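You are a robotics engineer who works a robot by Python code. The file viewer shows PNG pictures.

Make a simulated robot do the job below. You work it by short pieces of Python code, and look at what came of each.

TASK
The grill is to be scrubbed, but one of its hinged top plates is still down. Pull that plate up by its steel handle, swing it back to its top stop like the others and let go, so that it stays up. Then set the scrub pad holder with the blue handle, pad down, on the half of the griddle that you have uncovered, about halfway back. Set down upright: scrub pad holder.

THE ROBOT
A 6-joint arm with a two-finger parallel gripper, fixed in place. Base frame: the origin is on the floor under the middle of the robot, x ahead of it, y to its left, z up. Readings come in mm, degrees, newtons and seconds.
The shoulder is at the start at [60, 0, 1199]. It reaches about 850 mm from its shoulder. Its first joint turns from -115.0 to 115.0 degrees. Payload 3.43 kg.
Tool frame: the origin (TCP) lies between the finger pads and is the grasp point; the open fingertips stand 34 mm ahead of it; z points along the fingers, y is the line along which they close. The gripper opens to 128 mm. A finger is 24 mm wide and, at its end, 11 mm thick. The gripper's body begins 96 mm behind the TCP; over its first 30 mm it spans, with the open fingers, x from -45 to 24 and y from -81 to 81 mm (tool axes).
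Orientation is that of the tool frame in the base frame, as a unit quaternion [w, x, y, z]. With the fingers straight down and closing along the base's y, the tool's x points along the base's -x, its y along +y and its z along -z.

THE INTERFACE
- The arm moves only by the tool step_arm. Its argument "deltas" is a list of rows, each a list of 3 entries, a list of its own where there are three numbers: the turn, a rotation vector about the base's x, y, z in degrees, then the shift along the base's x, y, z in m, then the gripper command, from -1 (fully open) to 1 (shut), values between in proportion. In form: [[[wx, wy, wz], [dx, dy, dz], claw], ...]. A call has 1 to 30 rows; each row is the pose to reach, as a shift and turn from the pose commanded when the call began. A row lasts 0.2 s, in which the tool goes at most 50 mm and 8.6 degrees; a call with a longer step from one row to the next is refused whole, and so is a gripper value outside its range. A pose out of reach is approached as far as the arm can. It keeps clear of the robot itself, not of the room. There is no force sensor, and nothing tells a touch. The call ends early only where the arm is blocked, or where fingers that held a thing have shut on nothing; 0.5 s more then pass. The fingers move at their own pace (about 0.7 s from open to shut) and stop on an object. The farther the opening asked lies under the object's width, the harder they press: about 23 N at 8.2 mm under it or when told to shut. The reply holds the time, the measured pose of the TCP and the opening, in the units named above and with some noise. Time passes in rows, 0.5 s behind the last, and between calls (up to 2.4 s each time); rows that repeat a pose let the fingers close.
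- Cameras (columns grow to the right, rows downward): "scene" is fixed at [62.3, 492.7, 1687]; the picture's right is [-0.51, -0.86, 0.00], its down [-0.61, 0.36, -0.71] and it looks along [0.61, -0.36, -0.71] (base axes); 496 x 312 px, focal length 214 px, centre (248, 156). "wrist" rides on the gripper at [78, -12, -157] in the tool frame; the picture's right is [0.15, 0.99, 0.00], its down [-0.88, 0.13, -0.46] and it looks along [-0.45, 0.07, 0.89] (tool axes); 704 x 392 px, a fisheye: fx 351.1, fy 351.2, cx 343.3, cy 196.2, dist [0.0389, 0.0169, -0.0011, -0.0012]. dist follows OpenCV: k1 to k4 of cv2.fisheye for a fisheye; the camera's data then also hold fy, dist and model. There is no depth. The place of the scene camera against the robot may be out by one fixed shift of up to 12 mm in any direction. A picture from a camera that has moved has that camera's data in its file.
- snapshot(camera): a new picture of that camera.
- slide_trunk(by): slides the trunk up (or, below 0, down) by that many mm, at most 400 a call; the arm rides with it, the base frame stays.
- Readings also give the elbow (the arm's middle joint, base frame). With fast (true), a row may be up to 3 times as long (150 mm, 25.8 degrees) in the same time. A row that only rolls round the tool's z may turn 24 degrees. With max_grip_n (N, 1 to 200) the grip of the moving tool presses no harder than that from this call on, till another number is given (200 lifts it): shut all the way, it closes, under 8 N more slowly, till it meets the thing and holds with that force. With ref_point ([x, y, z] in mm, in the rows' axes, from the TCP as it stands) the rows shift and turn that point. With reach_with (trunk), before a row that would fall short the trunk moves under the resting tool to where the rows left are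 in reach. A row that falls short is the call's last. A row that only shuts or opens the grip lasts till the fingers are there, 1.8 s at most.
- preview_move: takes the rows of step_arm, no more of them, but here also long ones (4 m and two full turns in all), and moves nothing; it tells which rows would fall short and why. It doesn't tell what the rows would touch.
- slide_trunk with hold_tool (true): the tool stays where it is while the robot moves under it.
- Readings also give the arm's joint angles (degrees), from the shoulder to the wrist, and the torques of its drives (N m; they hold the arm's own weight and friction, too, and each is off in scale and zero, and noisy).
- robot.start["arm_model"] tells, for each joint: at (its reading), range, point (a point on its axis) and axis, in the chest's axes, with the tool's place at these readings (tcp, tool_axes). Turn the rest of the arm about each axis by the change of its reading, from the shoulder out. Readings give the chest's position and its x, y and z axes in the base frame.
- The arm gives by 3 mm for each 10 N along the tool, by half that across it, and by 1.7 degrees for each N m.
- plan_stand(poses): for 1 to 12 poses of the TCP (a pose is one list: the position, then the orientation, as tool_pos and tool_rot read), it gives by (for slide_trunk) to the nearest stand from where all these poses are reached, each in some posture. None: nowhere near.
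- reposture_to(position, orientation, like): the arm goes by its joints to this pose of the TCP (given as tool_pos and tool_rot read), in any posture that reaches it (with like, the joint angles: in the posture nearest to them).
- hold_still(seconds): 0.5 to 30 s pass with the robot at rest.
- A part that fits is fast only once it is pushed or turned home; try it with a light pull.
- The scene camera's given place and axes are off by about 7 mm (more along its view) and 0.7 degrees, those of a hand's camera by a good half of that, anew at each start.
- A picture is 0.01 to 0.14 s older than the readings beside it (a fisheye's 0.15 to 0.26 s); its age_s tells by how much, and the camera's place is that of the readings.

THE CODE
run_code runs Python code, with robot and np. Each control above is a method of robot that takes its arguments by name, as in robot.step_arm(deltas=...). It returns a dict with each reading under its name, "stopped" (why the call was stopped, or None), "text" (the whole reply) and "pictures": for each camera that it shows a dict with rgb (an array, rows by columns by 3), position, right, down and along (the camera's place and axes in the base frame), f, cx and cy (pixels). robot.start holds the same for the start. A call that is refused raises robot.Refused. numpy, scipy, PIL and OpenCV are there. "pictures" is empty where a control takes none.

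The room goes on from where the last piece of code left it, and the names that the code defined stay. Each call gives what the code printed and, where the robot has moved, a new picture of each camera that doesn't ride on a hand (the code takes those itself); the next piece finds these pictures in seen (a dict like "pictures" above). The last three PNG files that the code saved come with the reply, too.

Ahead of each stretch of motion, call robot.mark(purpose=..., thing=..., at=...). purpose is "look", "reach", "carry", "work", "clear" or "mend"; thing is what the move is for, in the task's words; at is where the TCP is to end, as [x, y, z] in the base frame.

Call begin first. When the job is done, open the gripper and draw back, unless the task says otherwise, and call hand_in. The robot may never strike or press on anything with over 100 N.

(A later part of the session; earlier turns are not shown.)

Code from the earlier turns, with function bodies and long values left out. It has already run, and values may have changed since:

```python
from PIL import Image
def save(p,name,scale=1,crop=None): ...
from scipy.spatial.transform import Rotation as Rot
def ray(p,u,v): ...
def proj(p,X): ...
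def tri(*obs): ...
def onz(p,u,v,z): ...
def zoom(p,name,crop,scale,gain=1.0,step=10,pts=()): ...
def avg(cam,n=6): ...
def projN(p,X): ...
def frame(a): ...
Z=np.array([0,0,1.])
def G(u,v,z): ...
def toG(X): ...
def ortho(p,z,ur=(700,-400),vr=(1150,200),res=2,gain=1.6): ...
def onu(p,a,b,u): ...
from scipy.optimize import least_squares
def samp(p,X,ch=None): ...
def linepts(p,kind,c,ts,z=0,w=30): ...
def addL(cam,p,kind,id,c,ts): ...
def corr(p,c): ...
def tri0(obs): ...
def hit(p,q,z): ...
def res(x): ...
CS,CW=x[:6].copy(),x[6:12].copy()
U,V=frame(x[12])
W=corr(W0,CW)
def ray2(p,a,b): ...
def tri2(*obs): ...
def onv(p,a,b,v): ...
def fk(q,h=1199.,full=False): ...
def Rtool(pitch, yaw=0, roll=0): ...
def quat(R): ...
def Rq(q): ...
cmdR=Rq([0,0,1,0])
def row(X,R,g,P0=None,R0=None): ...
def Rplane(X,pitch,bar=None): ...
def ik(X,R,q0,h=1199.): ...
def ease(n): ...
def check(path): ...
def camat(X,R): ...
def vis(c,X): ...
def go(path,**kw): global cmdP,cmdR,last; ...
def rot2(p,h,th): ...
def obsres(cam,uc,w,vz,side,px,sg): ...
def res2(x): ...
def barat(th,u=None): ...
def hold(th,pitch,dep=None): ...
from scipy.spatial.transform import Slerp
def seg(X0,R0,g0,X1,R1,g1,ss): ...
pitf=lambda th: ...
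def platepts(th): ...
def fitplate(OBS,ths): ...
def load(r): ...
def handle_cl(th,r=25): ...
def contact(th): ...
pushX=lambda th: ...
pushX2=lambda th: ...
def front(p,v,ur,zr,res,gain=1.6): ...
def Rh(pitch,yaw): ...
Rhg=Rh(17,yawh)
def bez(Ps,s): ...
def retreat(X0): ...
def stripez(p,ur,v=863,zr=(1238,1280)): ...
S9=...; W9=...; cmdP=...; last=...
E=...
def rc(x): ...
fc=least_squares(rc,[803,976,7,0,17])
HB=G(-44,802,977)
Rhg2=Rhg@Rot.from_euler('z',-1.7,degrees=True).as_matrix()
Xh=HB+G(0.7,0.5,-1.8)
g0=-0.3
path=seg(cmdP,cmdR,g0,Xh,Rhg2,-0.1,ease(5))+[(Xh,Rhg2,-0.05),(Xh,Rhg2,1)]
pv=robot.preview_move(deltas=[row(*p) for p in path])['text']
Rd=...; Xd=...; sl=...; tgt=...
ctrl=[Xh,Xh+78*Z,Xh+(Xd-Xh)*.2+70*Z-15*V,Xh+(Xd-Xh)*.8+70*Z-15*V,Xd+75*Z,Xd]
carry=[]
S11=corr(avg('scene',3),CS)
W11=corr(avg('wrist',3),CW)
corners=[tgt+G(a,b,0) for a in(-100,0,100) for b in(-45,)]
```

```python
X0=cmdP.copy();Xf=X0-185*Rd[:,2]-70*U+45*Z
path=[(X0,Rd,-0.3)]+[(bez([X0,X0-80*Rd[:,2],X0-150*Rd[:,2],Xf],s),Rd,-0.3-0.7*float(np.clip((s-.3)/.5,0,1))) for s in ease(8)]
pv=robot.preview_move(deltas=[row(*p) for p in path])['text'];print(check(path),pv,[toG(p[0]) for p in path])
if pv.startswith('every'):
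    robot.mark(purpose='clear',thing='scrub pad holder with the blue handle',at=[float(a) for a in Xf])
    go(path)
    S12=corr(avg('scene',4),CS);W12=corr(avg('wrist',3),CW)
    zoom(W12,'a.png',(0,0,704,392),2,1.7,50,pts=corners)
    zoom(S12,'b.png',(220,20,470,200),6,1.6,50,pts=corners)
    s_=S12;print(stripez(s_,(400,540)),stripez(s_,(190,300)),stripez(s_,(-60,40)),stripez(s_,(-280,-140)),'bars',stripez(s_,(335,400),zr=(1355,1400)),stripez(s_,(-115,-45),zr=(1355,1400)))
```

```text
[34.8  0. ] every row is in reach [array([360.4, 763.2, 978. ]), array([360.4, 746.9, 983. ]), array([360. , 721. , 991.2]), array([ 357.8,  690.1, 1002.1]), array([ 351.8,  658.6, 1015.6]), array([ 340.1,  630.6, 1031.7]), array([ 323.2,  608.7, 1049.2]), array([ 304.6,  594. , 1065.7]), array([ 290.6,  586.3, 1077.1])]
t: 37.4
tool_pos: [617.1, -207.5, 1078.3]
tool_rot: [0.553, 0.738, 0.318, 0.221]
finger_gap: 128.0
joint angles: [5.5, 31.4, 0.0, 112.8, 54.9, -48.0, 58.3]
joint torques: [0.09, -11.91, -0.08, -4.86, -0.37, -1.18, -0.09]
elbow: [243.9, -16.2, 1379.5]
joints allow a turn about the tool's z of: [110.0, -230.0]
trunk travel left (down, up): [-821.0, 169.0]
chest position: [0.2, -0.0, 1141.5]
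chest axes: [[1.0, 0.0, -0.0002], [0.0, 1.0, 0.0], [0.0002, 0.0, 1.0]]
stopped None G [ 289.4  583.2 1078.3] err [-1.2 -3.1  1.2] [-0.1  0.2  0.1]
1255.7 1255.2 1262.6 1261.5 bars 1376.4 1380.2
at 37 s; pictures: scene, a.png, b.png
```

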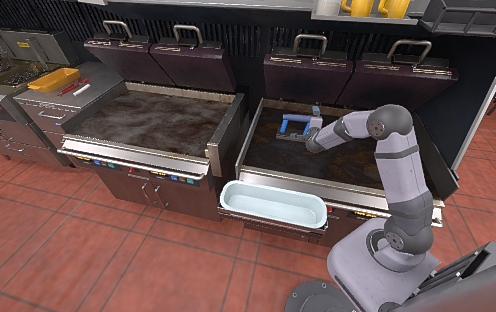

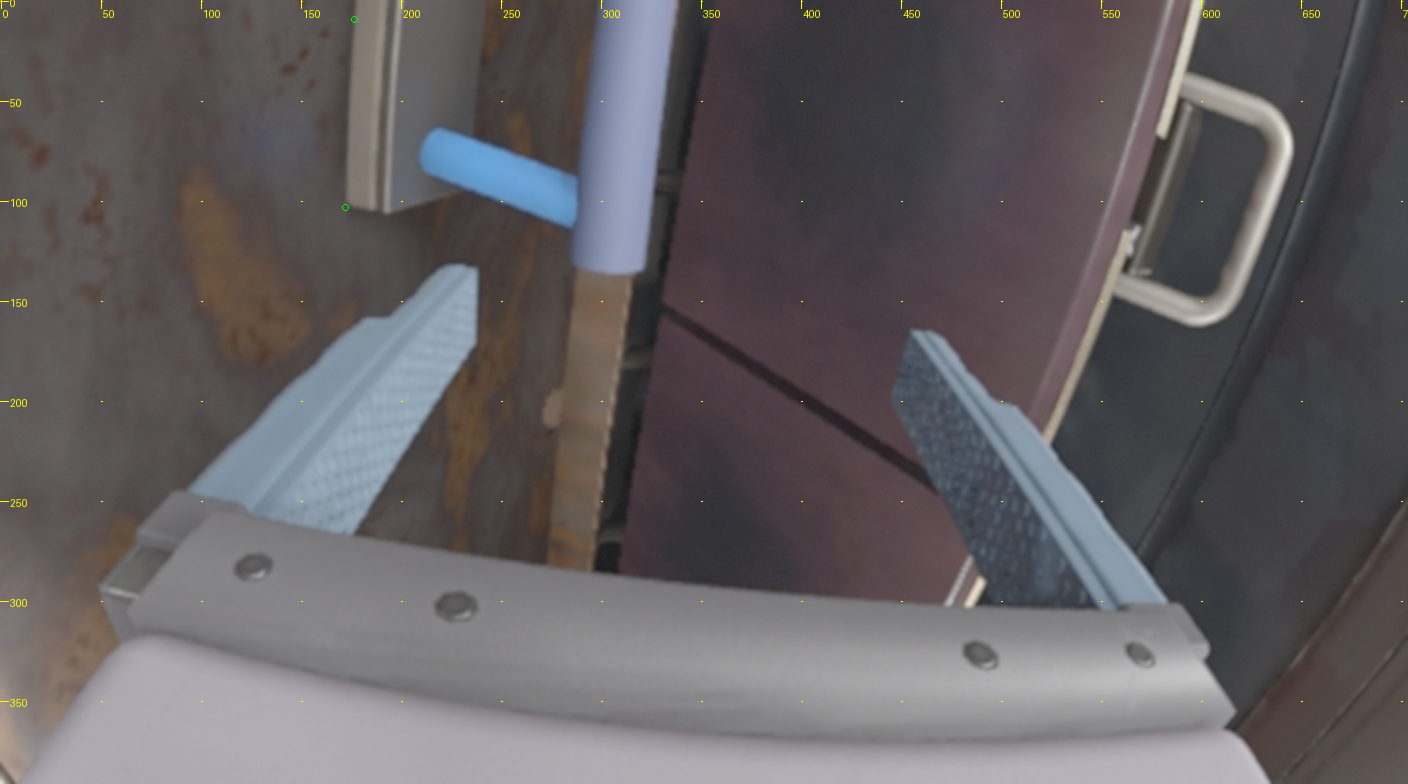

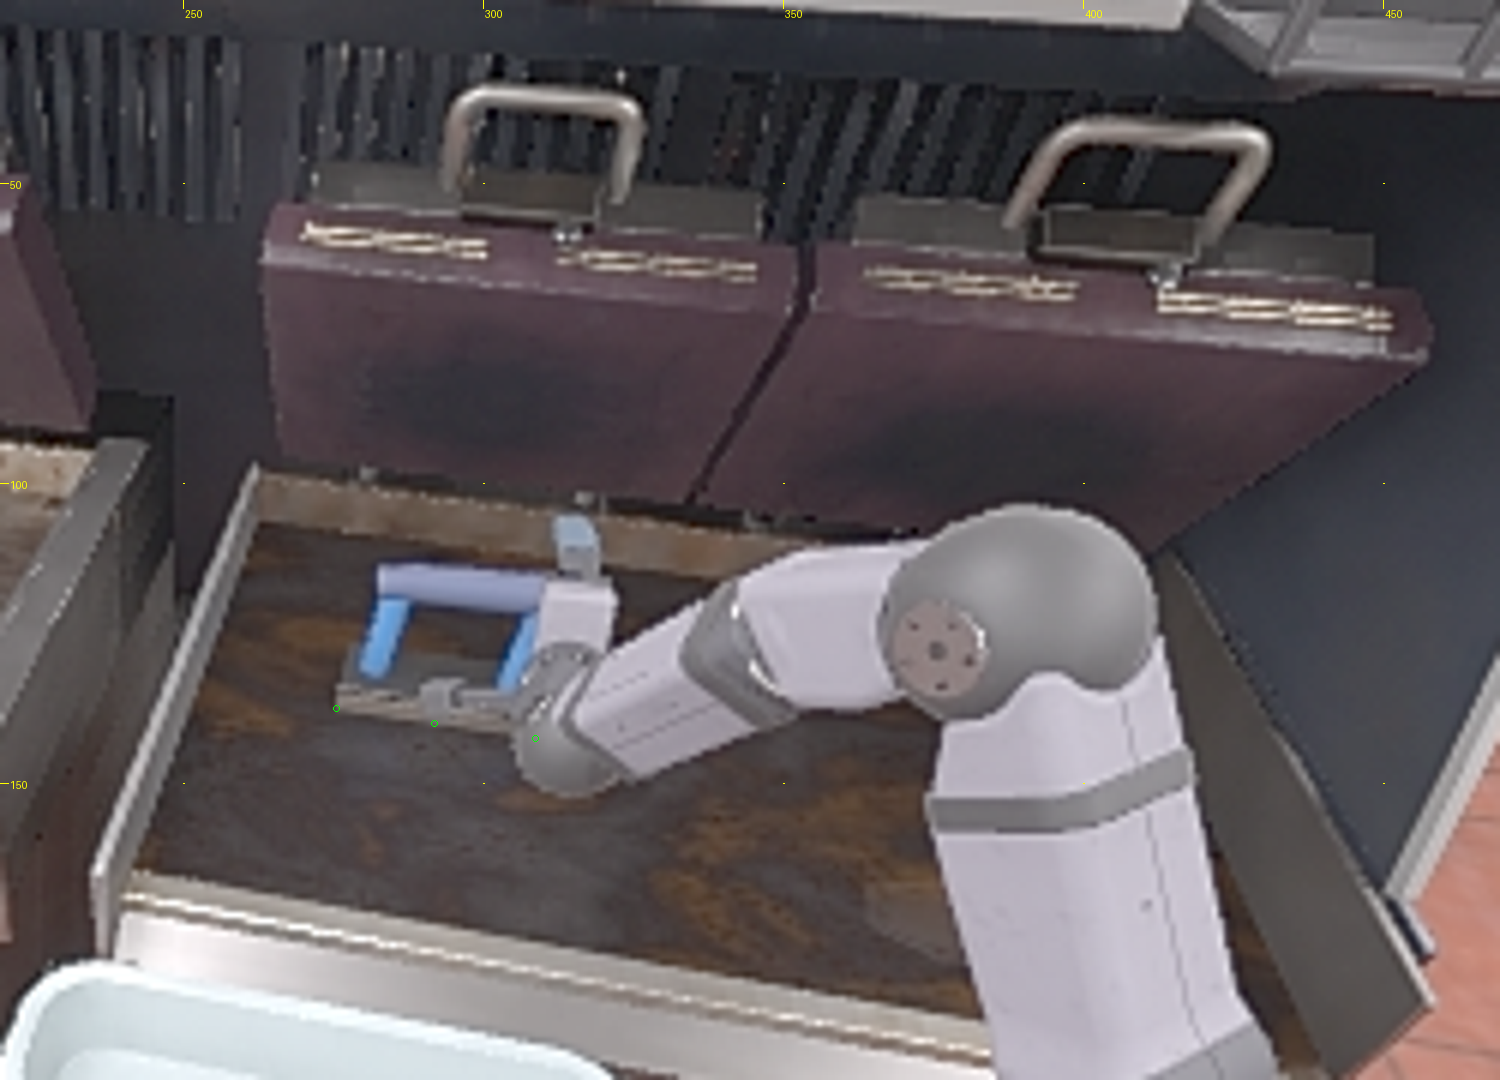

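Request:
hand_in()

```text
Handed in.
```

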